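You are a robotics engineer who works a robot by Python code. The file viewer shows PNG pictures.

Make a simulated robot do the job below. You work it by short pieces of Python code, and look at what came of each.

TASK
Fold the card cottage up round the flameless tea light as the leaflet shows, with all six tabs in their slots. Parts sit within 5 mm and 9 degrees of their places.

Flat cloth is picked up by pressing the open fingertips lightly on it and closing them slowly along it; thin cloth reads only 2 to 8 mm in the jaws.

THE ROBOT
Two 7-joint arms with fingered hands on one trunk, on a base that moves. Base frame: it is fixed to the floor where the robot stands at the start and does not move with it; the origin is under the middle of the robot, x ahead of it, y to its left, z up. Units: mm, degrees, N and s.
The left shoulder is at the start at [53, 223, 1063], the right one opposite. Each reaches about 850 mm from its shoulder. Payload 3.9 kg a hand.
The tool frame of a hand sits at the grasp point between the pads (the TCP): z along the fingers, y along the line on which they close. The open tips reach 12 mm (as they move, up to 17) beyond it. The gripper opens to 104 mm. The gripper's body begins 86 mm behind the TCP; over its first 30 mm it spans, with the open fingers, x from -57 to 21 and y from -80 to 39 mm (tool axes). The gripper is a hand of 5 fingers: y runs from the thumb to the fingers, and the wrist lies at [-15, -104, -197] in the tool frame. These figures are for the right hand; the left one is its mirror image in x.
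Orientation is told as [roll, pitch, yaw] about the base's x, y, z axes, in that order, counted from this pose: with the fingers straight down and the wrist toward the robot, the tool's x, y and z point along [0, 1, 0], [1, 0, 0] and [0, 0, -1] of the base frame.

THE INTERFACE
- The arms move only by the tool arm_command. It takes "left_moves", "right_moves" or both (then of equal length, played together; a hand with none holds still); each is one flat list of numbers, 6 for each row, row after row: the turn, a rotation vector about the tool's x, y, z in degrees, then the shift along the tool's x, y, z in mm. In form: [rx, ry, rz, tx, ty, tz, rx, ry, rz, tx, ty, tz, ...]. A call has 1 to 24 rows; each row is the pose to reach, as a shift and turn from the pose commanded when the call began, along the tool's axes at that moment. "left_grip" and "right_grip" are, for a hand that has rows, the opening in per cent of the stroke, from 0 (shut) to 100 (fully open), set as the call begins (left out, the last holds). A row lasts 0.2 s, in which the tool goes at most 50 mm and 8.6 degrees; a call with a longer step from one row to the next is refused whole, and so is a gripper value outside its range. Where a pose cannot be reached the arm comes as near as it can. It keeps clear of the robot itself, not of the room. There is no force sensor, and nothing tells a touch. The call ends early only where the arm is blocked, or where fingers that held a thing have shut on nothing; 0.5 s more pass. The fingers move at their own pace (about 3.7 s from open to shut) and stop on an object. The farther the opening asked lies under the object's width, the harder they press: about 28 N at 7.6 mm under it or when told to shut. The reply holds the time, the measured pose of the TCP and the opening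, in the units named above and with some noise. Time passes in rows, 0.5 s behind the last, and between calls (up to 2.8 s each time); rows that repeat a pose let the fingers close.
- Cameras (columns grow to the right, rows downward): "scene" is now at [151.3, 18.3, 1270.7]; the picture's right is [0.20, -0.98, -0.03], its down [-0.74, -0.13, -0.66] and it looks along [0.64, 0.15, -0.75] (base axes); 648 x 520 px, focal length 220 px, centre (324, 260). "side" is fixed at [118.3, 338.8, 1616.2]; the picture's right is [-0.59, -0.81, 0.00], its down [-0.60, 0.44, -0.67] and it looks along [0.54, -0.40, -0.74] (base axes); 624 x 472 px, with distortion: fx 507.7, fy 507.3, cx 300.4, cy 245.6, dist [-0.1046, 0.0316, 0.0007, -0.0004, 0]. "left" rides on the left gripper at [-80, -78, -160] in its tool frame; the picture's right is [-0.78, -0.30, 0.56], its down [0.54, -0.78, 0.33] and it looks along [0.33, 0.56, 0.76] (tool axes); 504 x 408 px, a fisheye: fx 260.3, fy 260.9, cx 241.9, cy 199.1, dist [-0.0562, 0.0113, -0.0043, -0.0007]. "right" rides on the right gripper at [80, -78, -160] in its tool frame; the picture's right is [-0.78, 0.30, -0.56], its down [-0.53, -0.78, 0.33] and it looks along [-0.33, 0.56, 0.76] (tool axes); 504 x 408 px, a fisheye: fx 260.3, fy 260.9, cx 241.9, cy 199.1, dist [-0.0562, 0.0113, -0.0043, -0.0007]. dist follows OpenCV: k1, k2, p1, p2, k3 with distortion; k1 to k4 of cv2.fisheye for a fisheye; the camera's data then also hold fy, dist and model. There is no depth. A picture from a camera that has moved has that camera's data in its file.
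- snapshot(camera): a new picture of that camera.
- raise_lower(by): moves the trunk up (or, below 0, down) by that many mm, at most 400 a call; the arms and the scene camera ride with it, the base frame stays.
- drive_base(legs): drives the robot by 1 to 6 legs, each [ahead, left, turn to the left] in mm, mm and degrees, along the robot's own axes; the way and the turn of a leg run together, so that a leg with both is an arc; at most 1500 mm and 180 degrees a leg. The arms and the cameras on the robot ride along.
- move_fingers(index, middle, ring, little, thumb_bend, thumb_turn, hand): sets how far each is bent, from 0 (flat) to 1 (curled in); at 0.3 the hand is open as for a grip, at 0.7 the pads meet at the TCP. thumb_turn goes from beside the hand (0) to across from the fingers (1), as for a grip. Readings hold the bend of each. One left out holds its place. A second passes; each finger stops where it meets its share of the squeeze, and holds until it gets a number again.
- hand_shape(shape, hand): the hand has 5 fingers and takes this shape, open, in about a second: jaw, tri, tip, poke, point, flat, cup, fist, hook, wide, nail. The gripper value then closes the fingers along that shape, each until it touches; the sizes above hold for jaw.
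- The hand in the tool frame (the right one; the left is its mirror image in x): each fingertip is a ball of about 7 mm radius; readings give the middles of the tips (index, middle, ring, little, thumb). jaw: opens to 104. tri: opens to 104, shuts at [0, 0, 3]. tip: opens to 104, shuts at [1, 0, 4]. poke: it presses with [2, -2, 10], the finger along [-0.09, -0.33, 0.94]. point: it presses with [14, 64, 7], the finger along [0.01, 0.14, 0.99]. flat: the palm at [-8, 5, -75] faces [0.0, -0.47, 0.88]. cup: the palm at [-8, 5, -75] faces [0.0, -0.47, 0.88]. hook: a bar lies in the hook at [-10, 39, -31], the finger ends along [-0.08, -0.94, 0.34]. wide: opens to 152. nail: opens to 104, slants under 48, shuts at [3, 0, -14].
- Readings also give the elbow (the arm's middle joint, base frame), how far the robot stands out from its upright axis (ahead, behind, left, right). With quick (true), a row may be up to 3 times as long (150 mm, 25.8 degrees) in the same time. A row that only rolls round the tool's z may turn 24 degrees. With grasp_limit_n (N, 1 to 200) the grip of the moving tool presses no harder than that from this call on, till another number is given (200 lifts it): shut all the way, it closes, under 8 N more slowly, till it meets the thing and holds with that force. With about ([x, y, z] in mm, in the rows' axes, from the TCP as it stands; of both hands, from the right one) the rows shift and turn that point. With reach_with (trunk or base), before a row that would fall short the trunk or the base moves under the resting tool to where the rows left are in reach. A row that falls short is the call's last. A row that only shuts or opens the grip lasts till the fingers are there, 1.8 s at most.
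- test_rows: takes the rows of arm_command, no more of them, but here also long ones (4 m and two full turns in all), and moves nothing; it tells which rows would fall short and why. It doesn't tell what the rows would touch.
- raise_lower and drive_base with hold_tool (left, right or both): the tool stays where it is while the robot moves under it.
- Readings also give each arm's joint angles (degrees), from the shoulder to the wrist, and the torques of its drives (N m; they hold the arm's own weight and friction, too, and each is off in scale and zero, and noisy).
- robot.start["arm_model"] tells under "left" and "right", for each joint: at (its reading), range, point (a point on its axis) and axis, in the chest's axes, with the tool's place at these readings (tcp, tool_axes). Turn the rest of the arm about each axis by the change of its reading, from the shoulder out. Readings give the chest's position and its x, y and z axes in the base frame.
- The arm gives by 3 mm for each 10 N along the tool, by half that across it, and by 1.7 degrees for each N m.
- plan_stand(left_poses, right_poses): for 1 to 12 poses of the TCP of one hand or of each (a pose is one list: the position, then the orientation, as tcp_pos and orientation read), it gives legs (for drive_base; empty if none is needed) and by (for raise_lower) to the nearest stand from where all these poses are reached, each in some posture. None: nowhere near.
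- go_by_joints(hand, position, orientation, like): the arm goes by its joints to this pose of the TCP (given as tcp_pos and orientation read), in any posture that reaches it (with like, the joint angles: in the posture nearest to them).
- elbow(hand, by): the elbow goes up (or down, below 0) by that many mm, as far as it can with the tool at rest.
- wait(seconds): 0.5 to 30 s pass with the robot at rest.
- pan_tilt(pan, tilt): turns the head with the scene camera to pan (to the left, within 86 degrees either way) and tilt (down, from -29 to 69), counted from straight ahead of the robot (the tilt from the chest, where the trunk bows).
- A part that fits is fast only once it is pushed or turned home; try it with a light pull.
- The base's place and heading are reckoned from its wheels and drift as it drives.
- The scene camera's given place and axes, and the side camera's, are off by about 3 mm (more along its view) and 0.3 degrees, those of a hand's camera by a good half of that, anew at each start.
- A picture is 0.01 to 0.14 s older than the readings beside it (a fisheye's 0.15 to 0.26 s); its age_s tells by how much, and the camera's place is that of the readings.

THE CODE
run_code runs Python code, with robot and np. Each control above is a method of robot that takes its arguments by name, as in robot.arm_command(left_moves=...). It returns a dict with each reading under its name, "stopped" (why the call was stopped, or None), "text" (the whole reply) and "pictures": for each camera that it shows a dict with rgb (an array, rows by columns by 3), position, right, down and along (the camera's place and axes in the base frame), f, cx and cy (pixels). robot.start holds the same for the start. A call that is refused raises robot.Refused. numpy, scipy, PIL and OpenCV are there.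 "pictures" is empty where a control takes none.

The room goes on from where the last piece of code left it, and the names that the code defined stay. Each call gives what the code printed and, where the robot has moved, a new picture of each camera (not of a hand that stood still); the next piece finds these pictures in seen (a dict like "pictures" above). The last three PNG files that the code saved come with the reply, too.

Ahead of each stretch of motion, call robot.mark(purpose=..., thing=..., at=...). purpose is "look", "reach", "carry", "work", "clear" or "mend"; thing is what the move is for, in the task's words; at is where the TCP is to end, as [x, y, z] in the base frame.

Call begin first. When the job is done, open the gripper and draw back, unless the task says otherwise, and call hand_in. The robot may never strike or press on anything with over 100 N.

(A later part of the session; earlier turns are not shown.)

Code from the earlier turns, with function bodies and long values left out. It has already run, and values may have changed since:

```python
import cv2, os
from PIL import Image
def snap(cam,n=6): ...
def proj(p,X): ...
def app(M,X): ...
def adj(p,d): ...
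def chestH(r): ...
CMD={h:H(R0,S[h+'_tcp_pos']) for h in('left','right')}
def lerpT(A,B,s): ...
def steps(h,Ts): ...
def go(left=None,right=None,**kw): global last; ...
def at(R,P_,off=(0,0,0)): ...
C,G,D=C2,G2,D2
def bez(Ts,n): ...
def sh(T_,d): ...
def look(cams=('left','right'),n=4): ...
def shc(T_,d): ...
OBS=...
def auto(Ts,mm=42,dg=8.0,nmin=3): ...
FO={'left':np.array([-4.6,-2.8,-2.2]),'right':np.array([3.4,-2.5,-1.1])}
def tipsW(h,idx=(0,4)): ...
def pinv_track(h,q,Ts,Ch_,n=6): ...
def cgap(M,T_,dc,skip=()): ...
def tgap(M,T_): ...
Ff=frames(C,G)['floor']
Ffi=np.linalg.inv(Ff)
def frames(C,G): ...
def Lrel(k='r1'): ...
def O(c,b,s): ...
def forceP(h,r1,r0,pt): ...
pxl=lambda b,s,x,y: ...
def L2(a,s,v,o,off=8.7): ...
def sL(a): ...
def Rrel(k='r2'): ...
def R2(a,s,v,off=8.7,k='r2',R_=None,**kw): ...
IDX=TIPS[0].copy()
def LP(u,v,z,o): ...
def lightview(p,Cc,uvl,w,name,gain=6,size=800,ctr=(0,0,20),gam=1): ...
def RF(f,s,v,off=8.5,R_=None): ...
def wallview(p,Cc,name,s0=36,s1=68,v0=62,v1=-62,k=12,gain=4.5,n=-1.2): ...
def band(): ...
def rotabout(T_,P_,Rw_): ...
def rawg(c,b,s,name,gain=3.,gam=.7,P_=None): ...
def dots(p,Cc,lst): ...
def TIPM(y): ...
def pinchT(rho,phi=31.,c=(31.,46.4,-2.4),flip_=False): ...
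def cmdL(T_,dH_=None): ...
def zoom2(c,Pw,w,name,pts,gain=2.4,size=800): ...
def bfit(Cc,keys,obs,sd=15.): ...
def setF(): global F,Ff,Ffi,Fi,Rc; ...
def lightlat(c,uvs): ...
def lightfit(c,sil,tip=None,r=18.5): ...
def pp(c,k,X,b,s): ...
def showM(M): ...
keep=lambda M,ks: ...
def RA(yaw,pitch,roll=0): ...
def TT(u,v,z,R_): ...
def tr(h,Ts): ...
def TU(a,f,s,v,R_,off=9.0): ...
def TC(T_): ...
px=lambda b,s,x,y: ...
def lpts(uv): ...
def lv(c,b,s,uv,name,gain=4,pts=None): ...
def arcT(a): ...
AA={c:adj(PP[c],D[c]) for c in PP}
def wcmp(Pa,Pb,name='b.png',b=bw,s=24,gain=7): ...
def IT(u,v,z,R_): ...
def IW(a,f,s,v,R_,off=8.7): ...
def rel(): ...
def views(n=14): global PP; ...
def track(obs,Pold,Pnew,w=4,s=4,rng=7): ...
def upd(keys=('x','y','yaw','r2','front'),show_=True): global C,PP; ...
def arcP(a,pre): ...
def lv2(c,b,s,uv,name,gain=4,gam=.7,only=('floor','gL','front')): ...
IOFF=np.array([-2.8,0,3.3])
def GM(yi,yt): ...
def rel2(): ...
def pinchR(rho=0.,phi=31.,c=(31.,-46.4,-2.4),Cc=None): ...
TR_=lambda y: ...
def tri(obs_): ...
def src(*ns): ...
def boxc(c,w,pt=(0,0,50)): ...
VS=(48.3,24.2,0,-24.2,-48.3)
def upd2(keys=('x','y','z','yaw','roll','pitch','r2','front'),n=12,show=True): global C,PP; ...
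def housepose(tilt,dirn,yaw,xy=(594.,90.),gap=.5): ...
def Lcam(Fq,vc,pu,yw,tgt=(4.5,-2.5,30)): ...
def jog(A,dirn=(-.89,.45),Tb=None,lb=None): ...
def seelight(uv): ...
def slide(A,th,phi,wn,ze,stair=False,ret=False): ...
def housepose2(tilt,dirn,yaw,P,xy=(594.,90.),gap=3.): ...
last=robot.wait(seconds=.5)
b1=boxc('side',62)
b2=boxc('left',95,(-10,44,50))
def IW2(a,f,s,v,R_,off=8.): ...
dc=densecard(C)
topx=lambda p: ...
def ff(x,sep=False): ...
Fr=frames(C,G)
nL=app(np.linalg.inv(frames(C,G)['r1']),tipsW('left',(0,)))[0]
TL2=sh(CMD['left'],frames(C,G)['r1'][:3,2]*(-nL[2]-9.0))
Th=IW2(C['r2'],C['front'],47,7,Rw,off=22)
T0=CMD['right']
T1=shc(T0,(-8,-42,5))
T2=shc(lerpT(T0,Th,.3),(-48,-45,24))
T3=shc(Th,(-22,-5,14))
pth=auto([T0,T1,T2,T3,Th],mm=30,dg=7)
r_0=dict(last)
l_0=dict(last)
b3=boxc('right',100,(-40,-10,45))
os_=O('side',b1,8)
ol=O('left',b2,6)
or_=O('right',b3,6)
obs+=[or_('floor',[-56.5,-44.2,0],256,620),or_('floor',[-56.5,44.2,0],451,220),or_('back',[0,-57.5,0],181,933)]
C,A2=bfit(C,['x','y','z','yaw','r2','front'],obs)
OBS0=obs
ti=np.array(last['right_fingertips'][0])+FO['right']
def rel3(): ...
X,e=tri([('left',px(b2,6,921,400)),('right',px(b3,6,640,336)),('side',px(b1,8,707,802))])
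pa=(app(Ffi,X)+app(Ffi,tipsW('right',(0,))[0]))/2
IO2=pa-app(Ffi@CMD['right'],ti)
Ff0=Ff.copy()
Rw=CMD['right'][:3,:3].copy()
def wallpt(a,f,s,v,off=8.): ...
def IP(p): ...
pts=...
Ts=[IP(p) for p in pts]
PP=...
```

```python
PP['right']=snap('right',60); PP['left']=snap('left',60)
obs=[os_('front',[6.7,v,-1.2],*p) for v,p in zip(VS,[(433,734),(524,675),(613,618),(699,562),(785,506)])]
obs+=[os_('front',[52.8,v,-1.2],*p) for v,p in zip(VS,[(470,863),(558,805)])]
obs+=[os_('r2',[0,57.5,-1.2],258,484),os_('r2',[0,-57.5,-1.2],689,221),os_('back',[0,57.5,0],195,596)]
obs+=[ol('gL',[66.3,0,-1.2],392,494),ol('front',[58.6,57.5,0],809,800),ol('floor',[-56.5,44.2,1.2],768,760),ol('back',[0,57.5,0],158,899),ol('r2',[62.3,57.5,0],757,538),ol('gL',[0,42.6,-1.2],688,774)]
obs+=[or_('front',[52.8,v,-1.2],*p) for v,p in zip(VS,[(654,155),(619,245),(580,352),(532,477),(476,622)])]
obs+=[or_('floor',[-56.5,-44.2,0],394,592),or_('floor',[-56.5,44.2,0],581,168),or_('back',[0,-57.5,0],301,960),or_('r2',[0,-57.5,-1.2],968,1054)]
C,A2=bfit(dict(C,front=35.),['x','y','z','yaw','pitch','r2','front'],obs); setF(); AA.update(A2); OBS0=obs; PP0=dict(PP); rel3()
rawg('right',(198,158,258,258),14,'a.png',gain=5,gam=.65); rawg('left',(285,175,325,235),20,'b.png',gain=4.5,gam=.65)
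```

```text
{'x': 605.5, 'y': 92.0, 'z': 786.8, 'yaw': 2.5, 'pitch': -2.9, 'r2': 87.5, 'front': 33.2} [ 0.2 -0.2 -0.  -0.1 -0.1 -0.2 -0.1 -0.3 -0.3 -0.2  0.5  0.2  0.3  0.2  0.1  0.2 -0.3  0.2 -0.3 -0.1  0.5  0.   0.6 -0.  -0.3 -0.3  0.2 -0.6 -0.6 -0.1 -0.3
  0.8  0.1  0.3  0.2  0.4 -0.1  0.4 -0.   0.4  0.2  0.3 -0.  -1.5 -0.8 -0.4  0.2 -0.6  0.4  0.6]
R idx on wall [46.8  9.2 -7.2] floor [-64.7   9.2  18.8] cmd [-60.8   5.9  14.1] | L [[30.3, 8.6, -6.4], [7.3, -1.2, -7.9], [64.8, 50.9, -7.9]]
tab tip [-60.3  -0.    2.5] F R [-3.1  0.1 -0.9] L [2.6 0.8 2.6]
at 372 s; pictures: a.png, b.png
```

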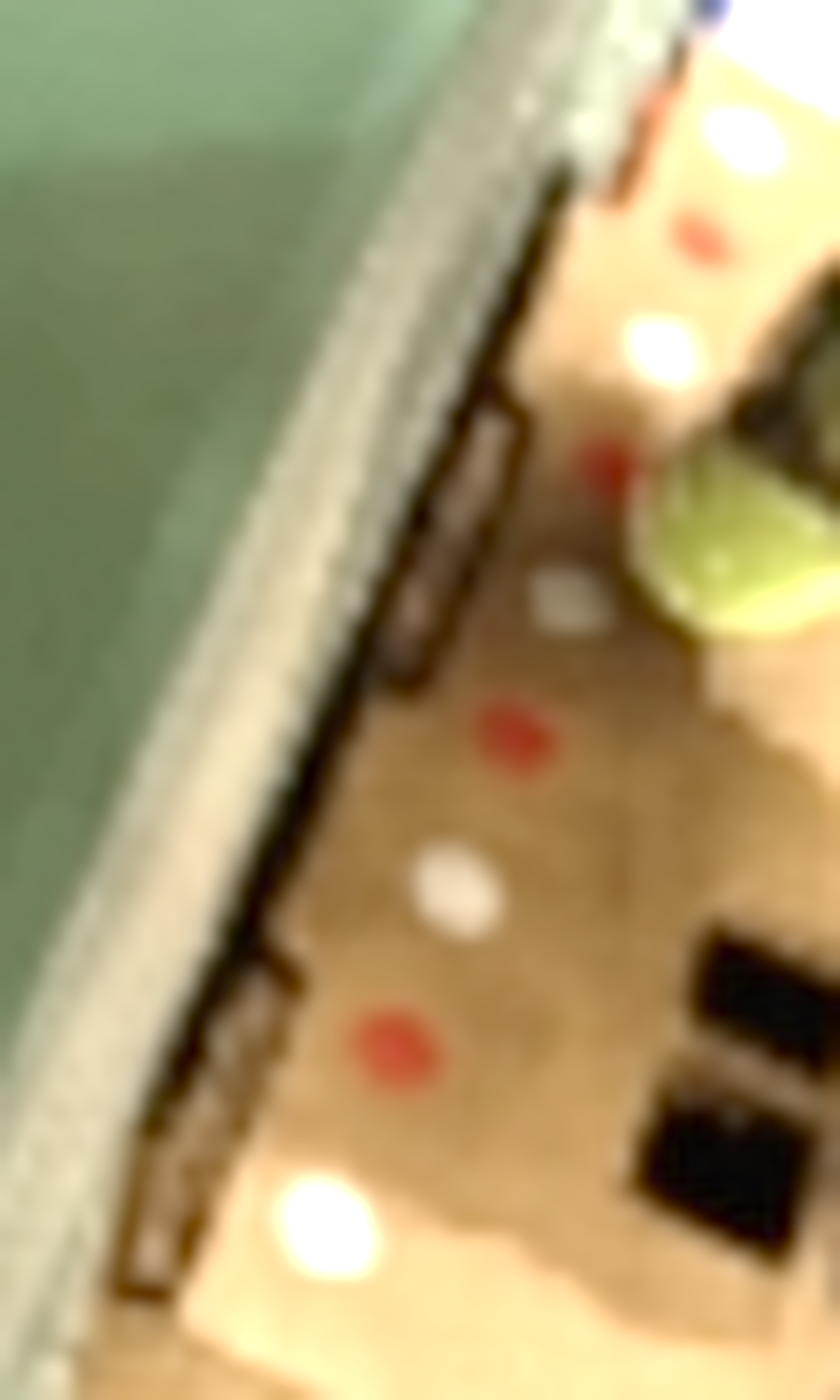

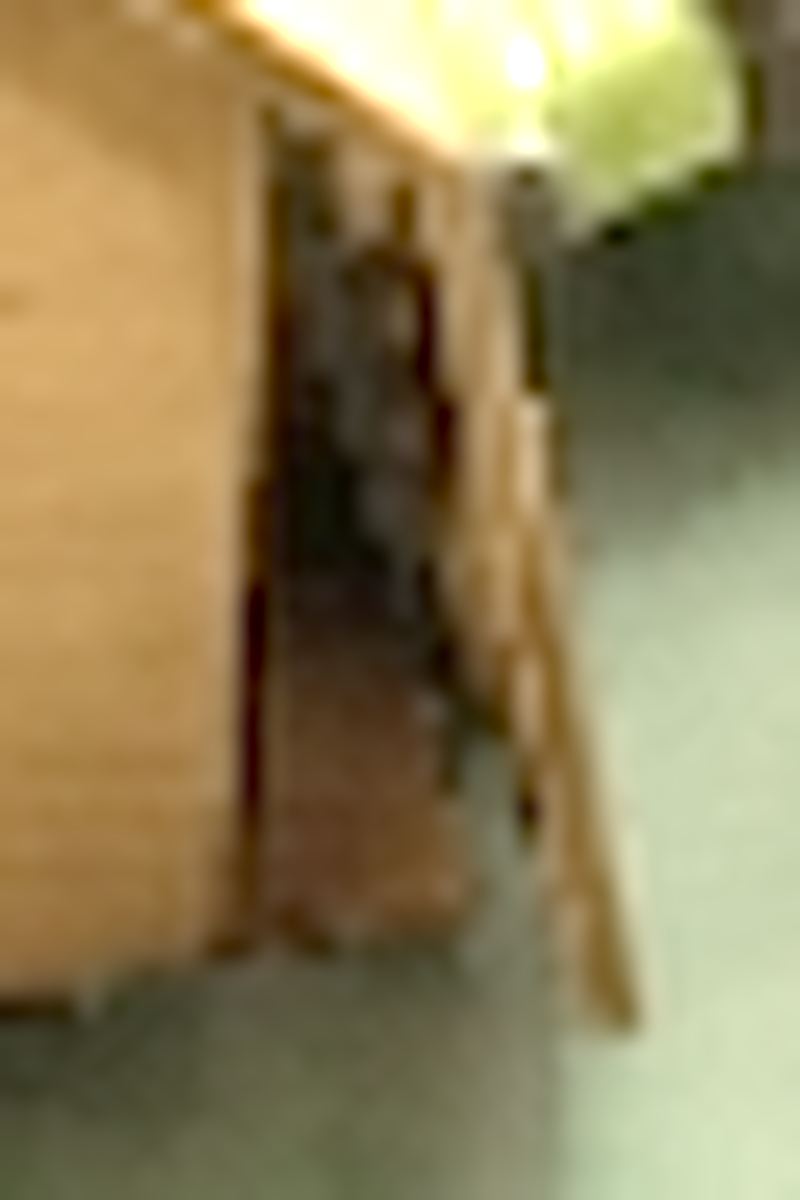

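```python
def rectlip(name='a.png',u0=-56.5,gain=6):
    vs=np.arange(62,-62,-.1); zs=np.arange(12,-5,-.04); V,Z=np.meshgrid(vs,zs)
    uv=proj(AA['right'],app(Ff,np.c_[np.full(V.size,u0),V.ravel(),Z.ravel()])).reshape(V.shape+(2,)).astype(np.float32)
    im=cv2.remap(PP['right']['rgb'].astype(np.float32),uv[...,0],uv[...,1],cv2.INTER_CUBIC)
    a=(255*np.clip(im*gain/255,0,1)**.65).astype(np.uint8)
    for z in range(-4,12,2): cv2.putText(a,str(z),(2,int((12-z)/.04)+4),0,.4,(255,255,0),1); cv2.line(a,(22,int((12-z)/.04)),(34,int((12-z)/.04)),(255,255,0),1)
    Image.fromarray(a).save(name); return vs,zs,im
vs,zs,im=rectlip(); print(app(Ffi,np.array(AA['right']['position'])))
zz=np.arange(-2.5,7.6,.5)
print('z    ',' '.join('%4.1f'%z for z in zz))
for nm,(v0,v1) in dict(tabL=(21,33),mid=(-4,13),tabR=(-25,-12),outR=(-42,-34)).items():
    pr=im[:,(vs>v0)&(vs<v1)].mean((1,2)); print('%5s'%nm,' '.join('%4.1f'%x for x in np.interp(zz,zs[::-1],pr[::-1])))
```

```text
[-215.03 -153.31   16.55]
z     -2.5 -2.0 -1.5 -1.0 -0.5  0.0  0.5  1.0  1.5  2.0  2.5  3.0  3.5  4.0  4.5  5.0  5.5  6.0  6.5  7.0  7.5
 tabL 21.5 22.9 22.9 19.5 13.3  6.5  2.2  1.8  5.2 12.3 20.9 28.5 33.3 35.3 35.6 35.2 34.5 33.8 33.4 33.6 34.3
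  mid 25.5 24.7 24.5 22.1 15.9  8.2  3.1  2.3  4.5  7.9 10.6 11.1  9.7  7.3  4.8  3.5  4.1  5.9  7.4  8.0  8.0
 tabR 39.2 36.0 30.9 23.4 13.9  5.3  1.0  0.3  1.3  3.8  8.2 12.7 15.2 15.9 15.9 15.7 15.7 15.8 15.6 15.5 15.8
 outR 37.4 36.7 33.4 25.9 15.7  6.3  1.9  2.3  6.3 12.4 16.4 16.4 14.4 12.4 11.2 12.6 17.9 23.7 26.5 26.6 26.1
at 372 s; pictures: a.png
```

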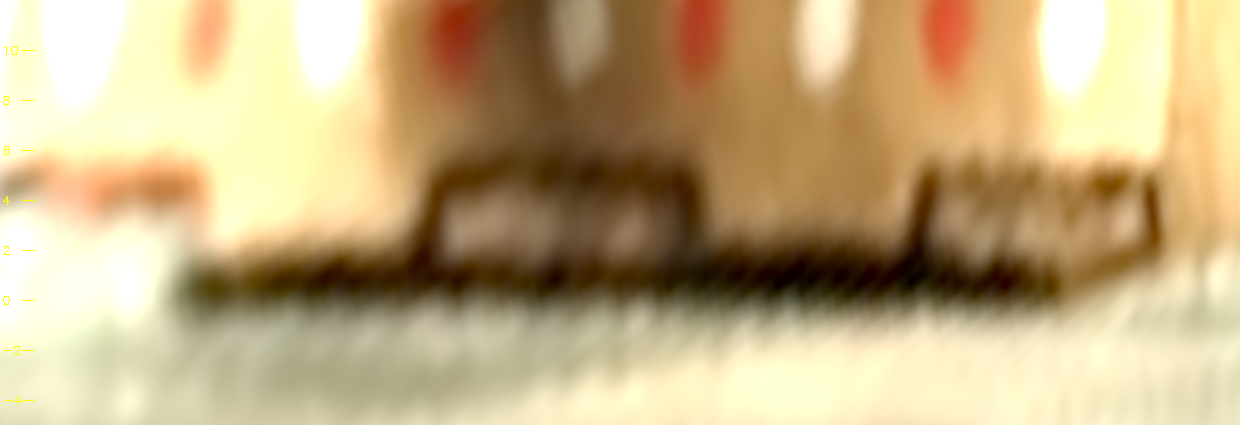

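```python
def push(dR,dL,n=4,keys=('x','y','z','yaw','pitch','r2','front')):
    global OBS0,PP0
    TR1=shc(CMD['right'],dR); TL1=shc(CMD['left'],dL)
    go(left=bez([CMD['left'],TL1],n)+[TL1],right=bez([CMD['right'],TR1],n)+[TR1])
    upd2(keys,n=16,show=False); rel3()
    rawg('left',b2,6,'b.png',gain=2.8,gam=.7); rawg('right',b3,6,'c.png',gain=3.5,gam=.7); rectlip()
push((5,0,.6),(-4,0,-3))
```

```text
t 374.0 stopped None
left tcp [602.3, 188.8, 824.2] [-30.5, -12.3, -74.0] err [ 2.02 -1.34  6.99 -1.38  0.13  1.37] open 96.0
   q [62.4, 59.0, -55.6, 85.6, 127.9, -77.7, -44.6] tau [9.26, 5.22, 2.6, 3.98, -0.15, -1.88, -0.52]
   bend [0.0, 0.0, 0.0, 0.0, 0.32, 0.0] tips [[-11.0, 97.2, -25.8], [10.6, 105.5, -19.0], [33.1, 97.9, -24.4], [54.6, 74.8, -36.5], [-41.5, 55.9, -47.5]]
right tcp [556.5, 47.6, 802.2] [-67.7, -0.1, 104.6] err [-1.97  0.18 -0.21  0.02  0.32  0.69] open 86.9
   q [95.8, 22.0, -124.5, 124.4, -25.9, -45.4, 34.7] tau [13.11, 1.15, 6.67, -0.98, -0.91, -1.82, 0.07]
   bend [0.35, 0.93, 0.95, 0.96, 0.37, 0.98] tips [[0.8, 52.0, 4.2], [-8.9, -4.2, -46.8], [-25.4, -6.8, -54.8], [-36.6, -8.8, -62.0], [-0.6, -52.1, 3.3]]
23 pts, max 1.4 {'x': 606.1, 'y': 91.8, 'z': 786.4, 'yaw': 2.5, 'pitch': -3.3, 'r2': 87.2, 'front': 36.6}
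R idx on wall [45.9 10.7 -6. ] floor [-61.2  10.7  18.7] cmd [-56.4   6.2  15.2] | L [[31.2, 9.3, -6.9], [8.5, 1.4, -7.6], [66.8, 52.2, -8.1]]
tab tip [-57.2  -0.    2. ] F R [-6.4  0.6 -1.3] L [7.  0.8 7.1]
at 374 s; pictures: scene, right, left, side, b.png, c.png, a.png
```

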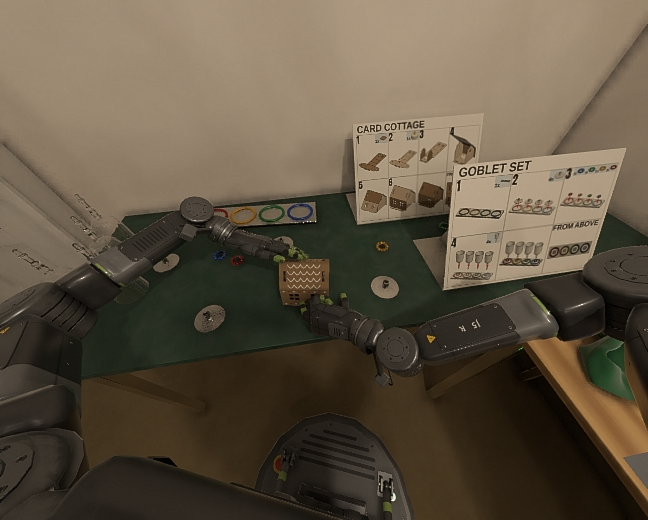

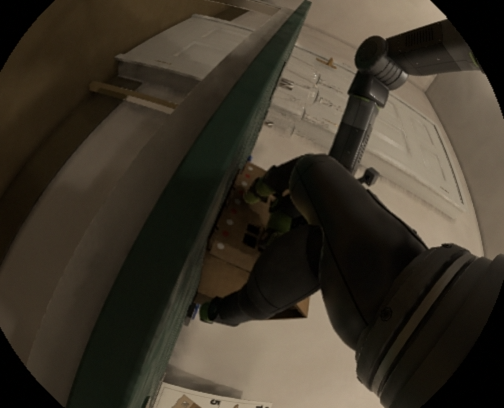

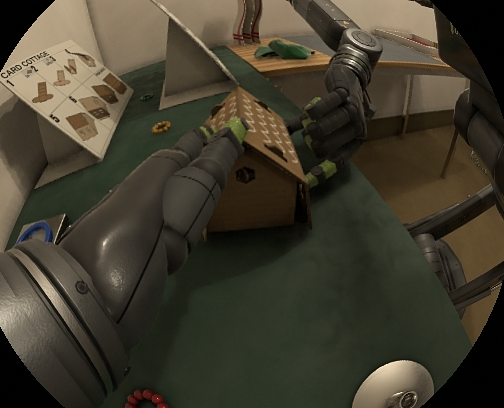

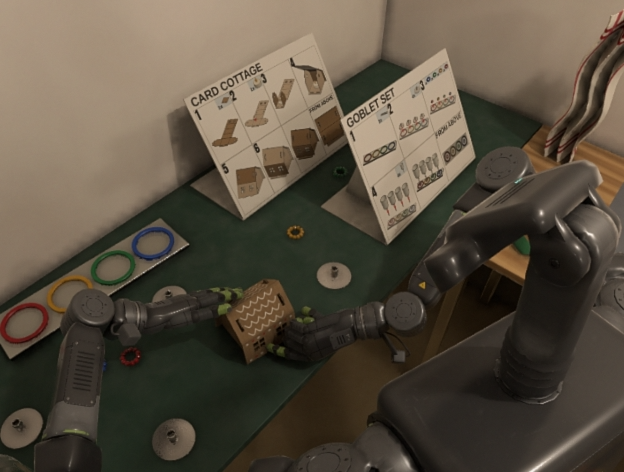

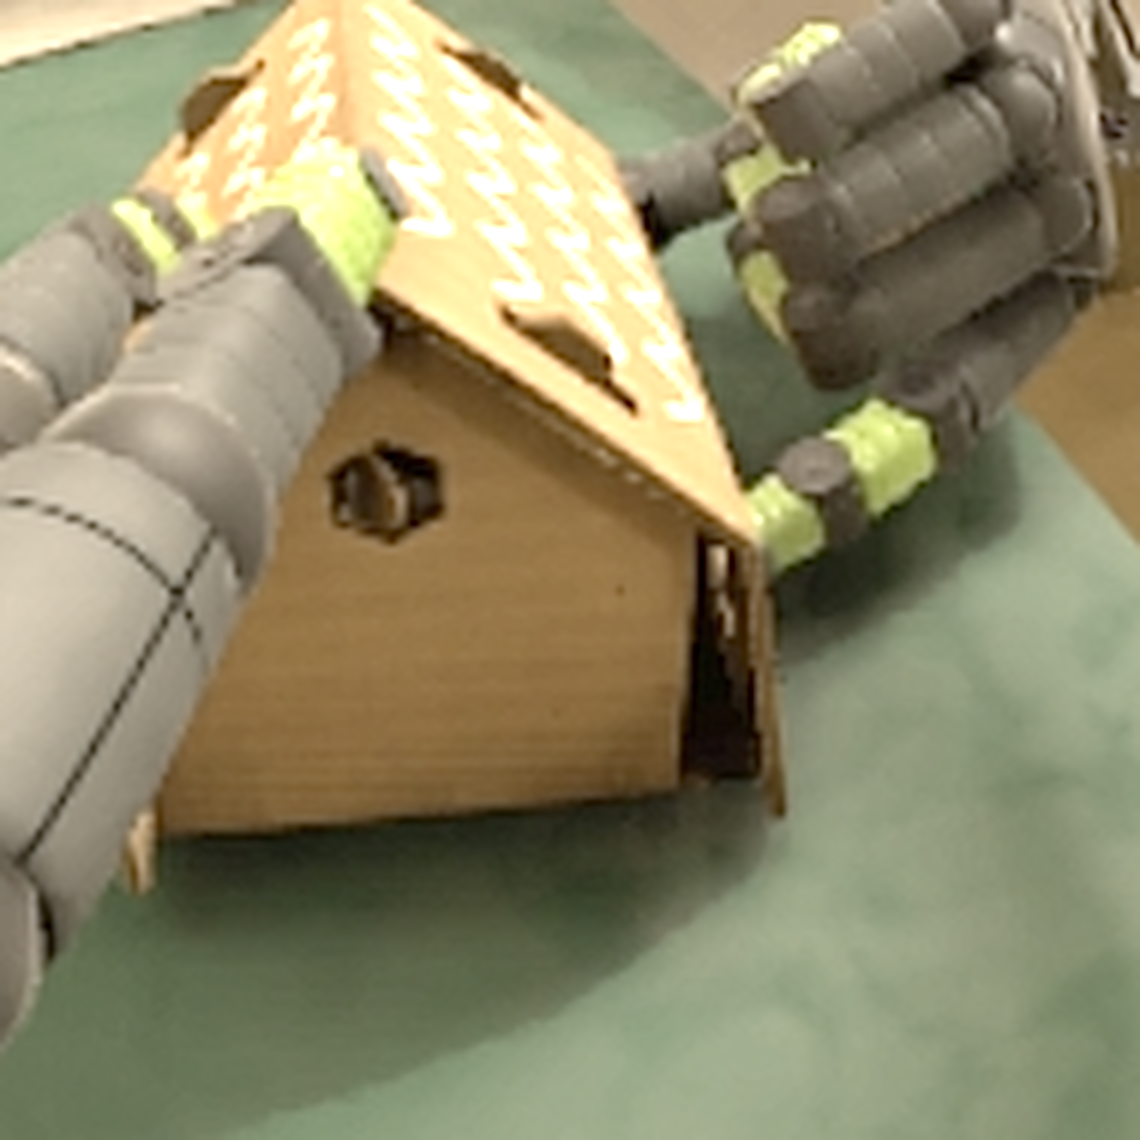

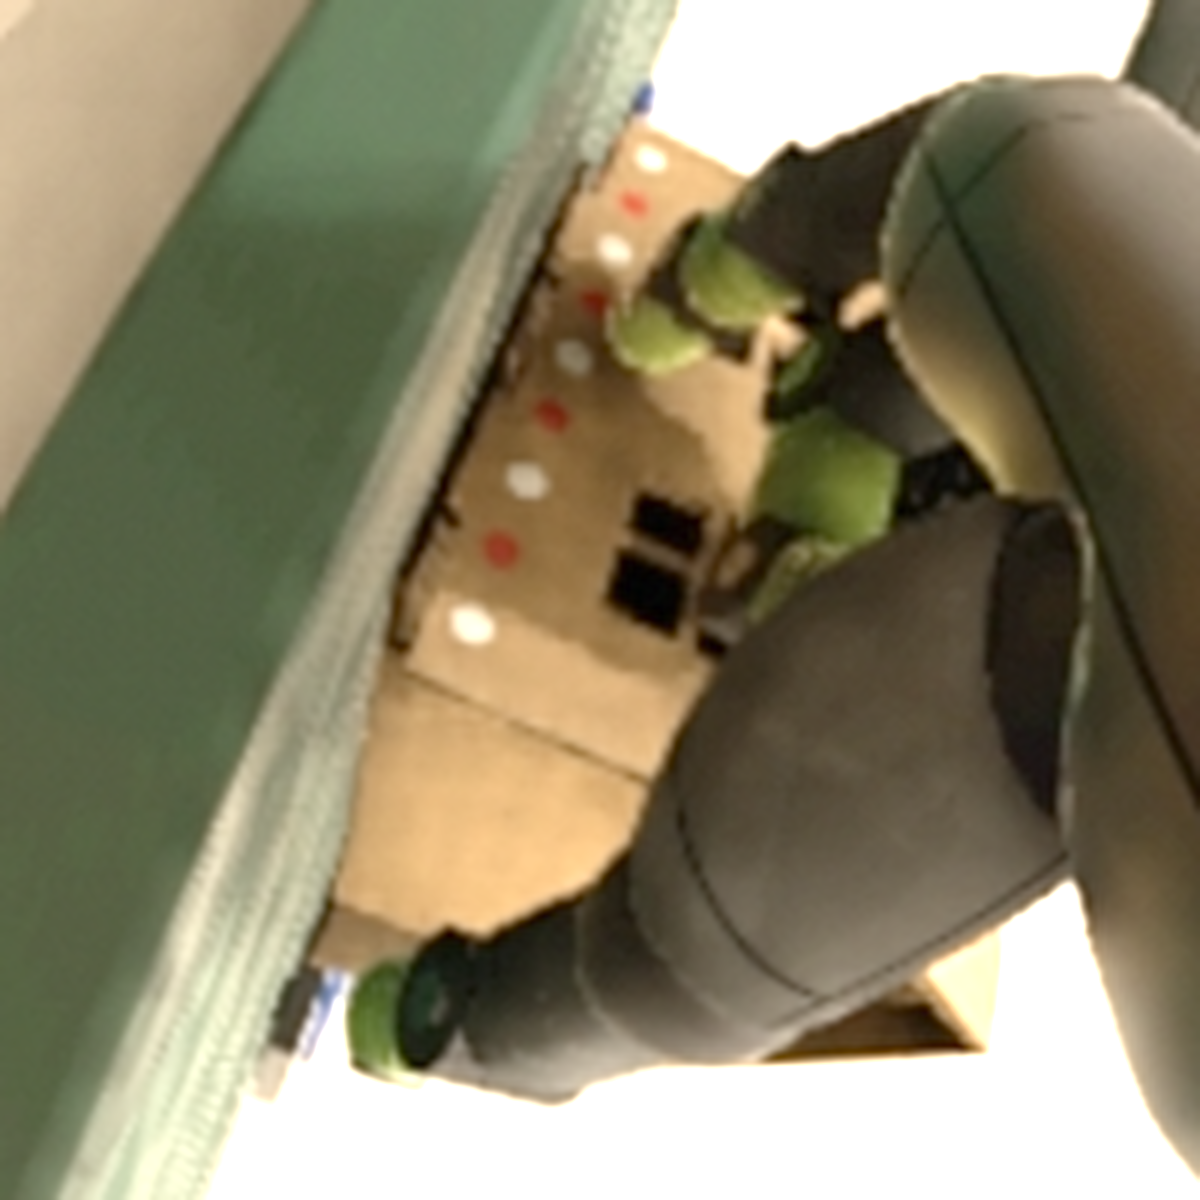

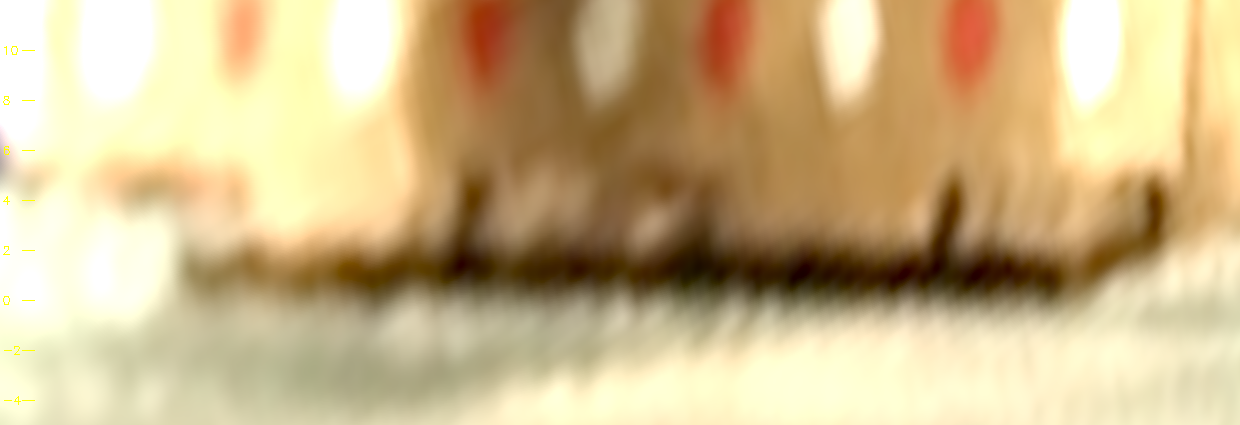

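```python
OBS0=track(OBS0,PP0,PP); PP0=dict(PP)
push((2,0,5),(0,0,0),n=5)
```

```text
t 375.7 stopped None
left tcp [602.5, 188.5, 824.4] [-30.5, -12.2, -73.8] err [ 2.22 -1.64  7.19 -1.29  0.15  1.57] open 96.0
   q [62.4, 59.0, -55.5, 85.8, 127.8, -77.5, -44.3] tau [9.47, 5.93, 2.29, 3.91, -0.15, -2.09, -0.55]
   bend [0.0, 0.0, 0.0, 0.0, 0.32, 0.01] tips [[-11.0, 97.2, -25.8], [9.9, 106.9, -19.7], [33.1, 97.9, -24.4], [54.6, 74.8, -36.5], [-41.5, 55.9, -47.5]]
right tcp [556.9, 48.4, 807.0] [-67.7, -0.1, 104.6] err [-3.57  0.89 -0.41  0.02  0.32  0.69] open 86.4
   q [96.6, 21.9, -124.1, 124.6, -24.8, -45.2, 34.5] tau [12.71, 1.38, 6.77, -1.0, -0.94, -1.86, 0.11]
   bend [0.36, 0.93, 0.95, 0.96, 0.37, 0.98] tips [[-1.5, 51.0, 4.4], [-8.9, -4.2, -46.8], [-25.4, -6.8, -54.8], [-36.6, -8.8, -62.0], [-0.6, -52.1, 3.3]]
20 pts, max 2.0 {'x': 608.9, 'y': 90.3, 'z': 784.5, 'yaw': 1.7, 'pitch': -3.5, 'r2': 88.0, 'front': 34.6}
R idx on wall [38.6  9.6 -5.9] floor [-59.8   9.6  25.4] cmd [-56.8   6.9  22.3] | L [[34.4, 14.5, -10.6], [12.3, 5.7, -12.3], [70.7, 56.8, -11.2]]
tab tip [-57.9   0.    1.6] F R [-6.3  0.8 -1.6] L [ 7.5 -0.2  7. ]
at 376 s; pictures: scene, right, side, b.png, c.png, a.png
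```

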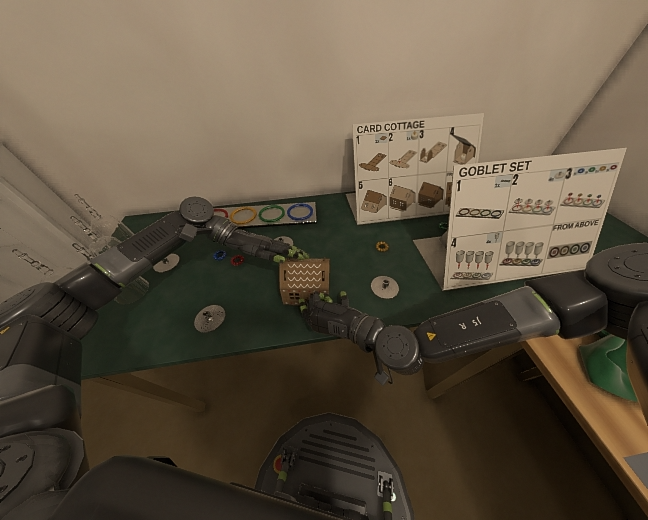

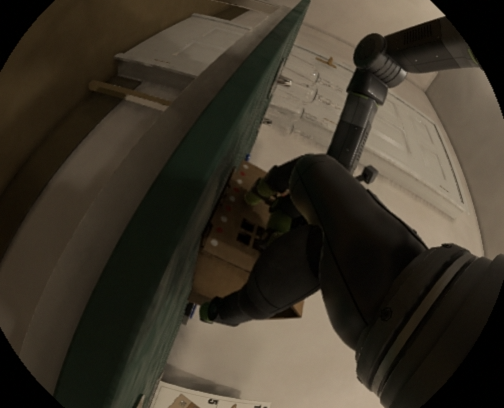

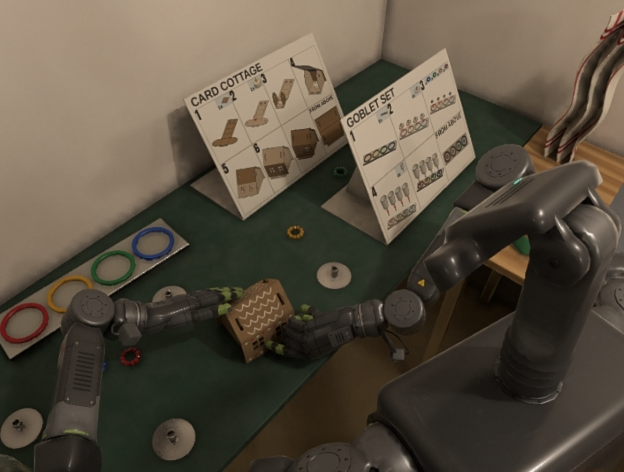

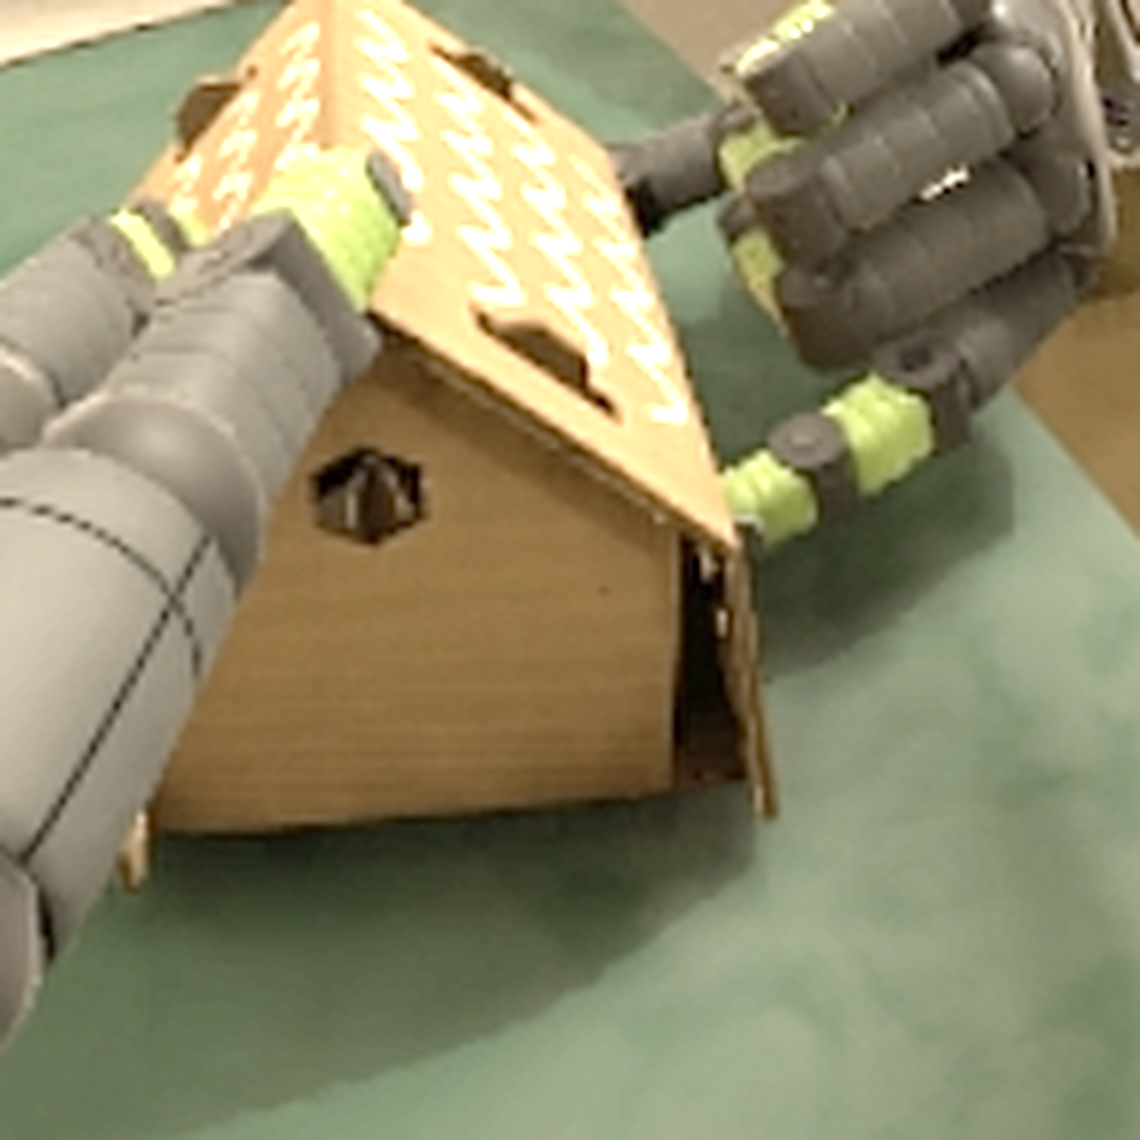

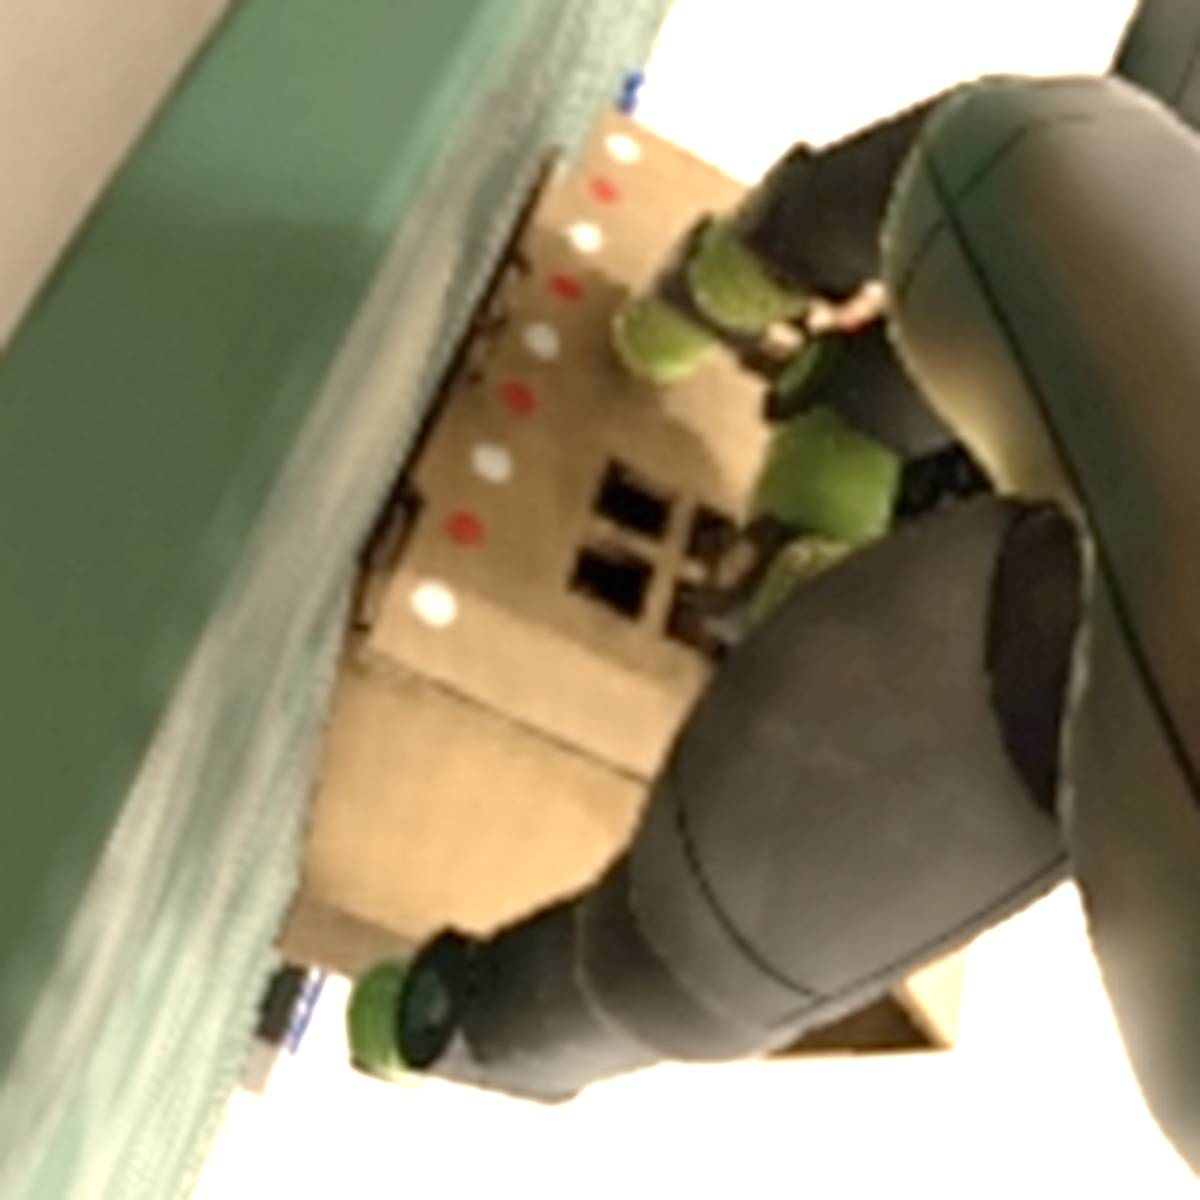

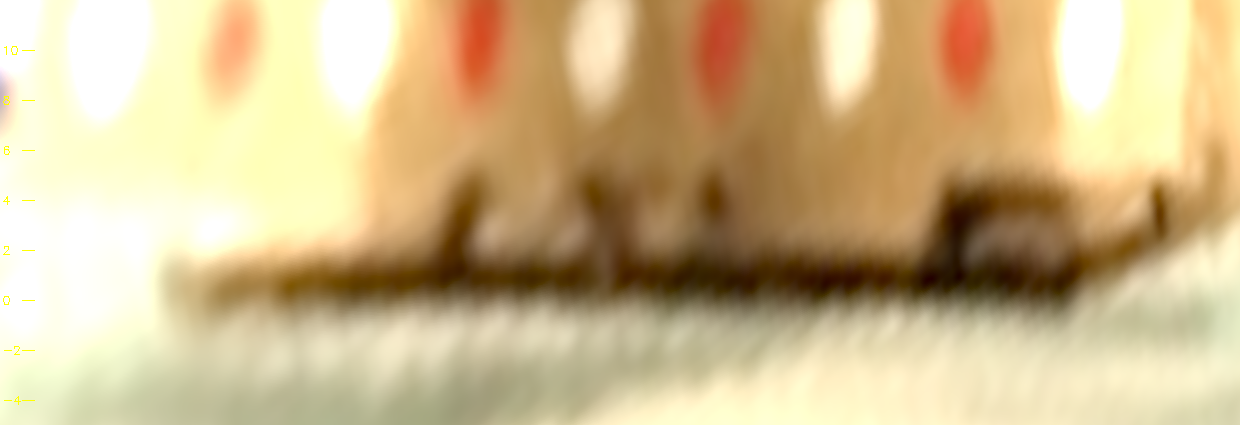

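```python
q0=[65.9,31.2,-75.0,90.8,-19.5,49.1,40.0]; Ch_=chestH(last)
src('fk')
print(OBS.shape, OBS[(OBS[:,1]<-200)&(OBS[:,1]>-300)&(OBS[:,2]>860)&(OBS[:,2]<900)][::6].round().tolist())
for x_ in (595,607):
  for rho,phi in ((6,31),(6,28),(3,28),(0,28),(10,28)):
    Cq=dict(C,x=x_,y=91.,z=784.,yaw=2.,pitch=0.,roll=0.,r2=87.7,front=21.)
    T_=pinchR(rho,phi,(30,-48.6,-1.4),Cq); q=pinv_track('right',q0,[T_],Ch_)[0]
    print(x_,rho,phi,app(T_,[80,-78,-160]).round(),app(T_,[-15,-104,-197]).round(),tgap(TR_(11),T_),q.round())
```

```text
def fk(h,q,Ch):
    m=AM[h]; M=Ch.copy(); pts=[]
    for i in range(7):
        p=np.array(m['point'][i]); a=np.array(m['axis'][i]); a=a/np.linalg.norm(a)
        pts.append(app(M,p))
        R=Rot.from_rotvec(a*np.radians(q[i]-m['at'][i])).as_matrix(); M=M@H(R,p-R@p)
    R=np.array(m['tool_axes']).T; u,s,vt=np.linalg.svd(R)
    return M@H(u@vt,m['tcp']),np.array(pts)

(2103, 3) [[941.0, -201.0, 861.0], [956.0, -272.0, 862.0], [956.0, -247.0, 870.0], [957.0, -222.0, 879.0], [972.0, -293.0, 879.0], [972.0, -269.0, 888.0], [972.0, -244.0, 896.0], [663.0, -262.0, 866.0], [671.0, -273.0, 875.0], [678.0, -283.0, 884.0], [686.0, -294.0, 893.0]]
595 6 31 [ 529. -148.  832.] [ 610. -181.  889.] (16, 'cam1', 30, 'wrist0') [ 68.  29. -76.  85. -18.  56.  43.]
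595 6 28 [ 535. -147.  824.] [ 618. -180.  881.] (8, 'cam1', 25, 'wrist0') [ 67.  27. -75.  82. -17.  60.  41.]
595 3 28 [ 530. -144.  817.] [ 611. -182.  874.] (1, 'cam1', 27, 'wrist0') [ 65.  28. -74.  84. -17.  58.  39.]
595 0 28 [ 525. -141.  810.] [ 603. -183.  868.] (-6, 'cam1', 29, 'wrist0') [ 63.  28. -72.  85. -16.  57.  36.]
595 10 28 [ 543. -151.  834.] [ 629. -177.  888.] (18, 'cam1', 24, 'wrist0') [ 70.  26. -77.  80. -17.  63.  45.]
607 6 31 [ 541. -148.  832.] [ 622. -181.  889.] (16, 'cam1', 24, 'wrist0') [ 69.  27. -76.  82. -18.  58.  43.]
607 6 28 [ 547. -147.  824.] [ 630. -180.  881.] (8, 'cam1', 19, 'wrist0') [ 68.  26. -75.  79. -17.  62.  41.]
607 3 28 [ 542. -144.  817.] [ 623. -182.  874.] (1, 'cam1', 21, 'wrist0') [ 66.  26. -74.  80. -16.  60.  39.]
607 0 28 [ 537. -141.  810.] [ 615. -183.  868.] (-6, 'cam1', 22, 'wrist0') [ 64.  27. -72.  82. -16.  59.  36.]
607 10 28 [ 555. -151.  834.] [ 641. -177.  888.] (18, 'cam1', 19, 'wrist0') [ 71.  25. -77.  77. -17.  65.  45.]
at 376 s; pictures: none, as the robot has not moved
```

```python
T0=CMD['right'].copy(); L0=CMD['left'].copy()
sq=[(1.5,3),(3,6),(6,7.2),(9.5,8.3),(13,9.4),(17,11),(22,15),(27,18)]
Rs=[shc(T0,(-a,0,max(0,a-3)*.3)) for a,b in sq]; Ls=[shc(L0,np.array([.707,0,.707])*b) for a,b in sq]
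robot.mark(purpose='mend',thing='front wall of the card cottage',at=Rs[-1][:3,3].round().tolist())
go(left=Ls+[Ls[-1]],right=Rs+[Rs[-1]])
PP=look(('left','right','side'),14)
rawg('side',b1,8,'a.png',gain=1.7,gam=.8); rawg('left',b2,6,'b.png',gain=2.8,gam=.7); rawg('right',b3,6,'c.png',gain=3,gam=.7)
print('F R',forceP('right',last,r_0,ti)[0],'L',forceP('left',last,l_0,IDX)[0])
```

```text
t 378.0 stopped None
left tcp [610.7, 189.6, 833.9] [-30.0, -11.2, -75.5] err [-2.3  -0.92  3.96 -0.19 -0.05 -0.02] open 0.0
   q [65.0, 57.3, -55.6, 83.5, 126.7, -80.6, -43.7] tau [15.17, 5.15, 6.38, 2.02, 1.13, 0.21, -0.13]
   bend [0.0, 0.0, 0.0, 0.0, 0.7, 0.0] tips [[-11.3, 96.1, -22.8], [10.5, 105.7, -19.9], [33.1, 97.9, -24.4], [54.6, 74.8, -36.5], [-39.8, 55.6, -46.9]]
right tcp [534.2, 46.5, 815.7] [-68.0, 0.0, 103.7] err [ 0.72 -0.21  1.09  0.   -0.   -0.22] open 86.3
   q [96.8, 21.4, -124.8, 129.6, -23.5, -51.2, 32.7] tau [9.74, -1.12, 4.96, 1.61, -0.86, -0.21, 0.18]
   bend [0.36, 0.93, 0.95, 0.96, 0.37, 0.98] tips [[0.0, 50.4, 4.0], [-8.9, -4.2, -46.8], [-25.4, -6.8, -54.8], [-36.6, -8.8, -62.0], [-0.6, -52.1, 3.3]]
F R [-1.  -1.9  0.9] L [-0.2  1.1  0.4]
at 378 s; pictures: scene, right, left, side, a.png, b.png, c.png
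```

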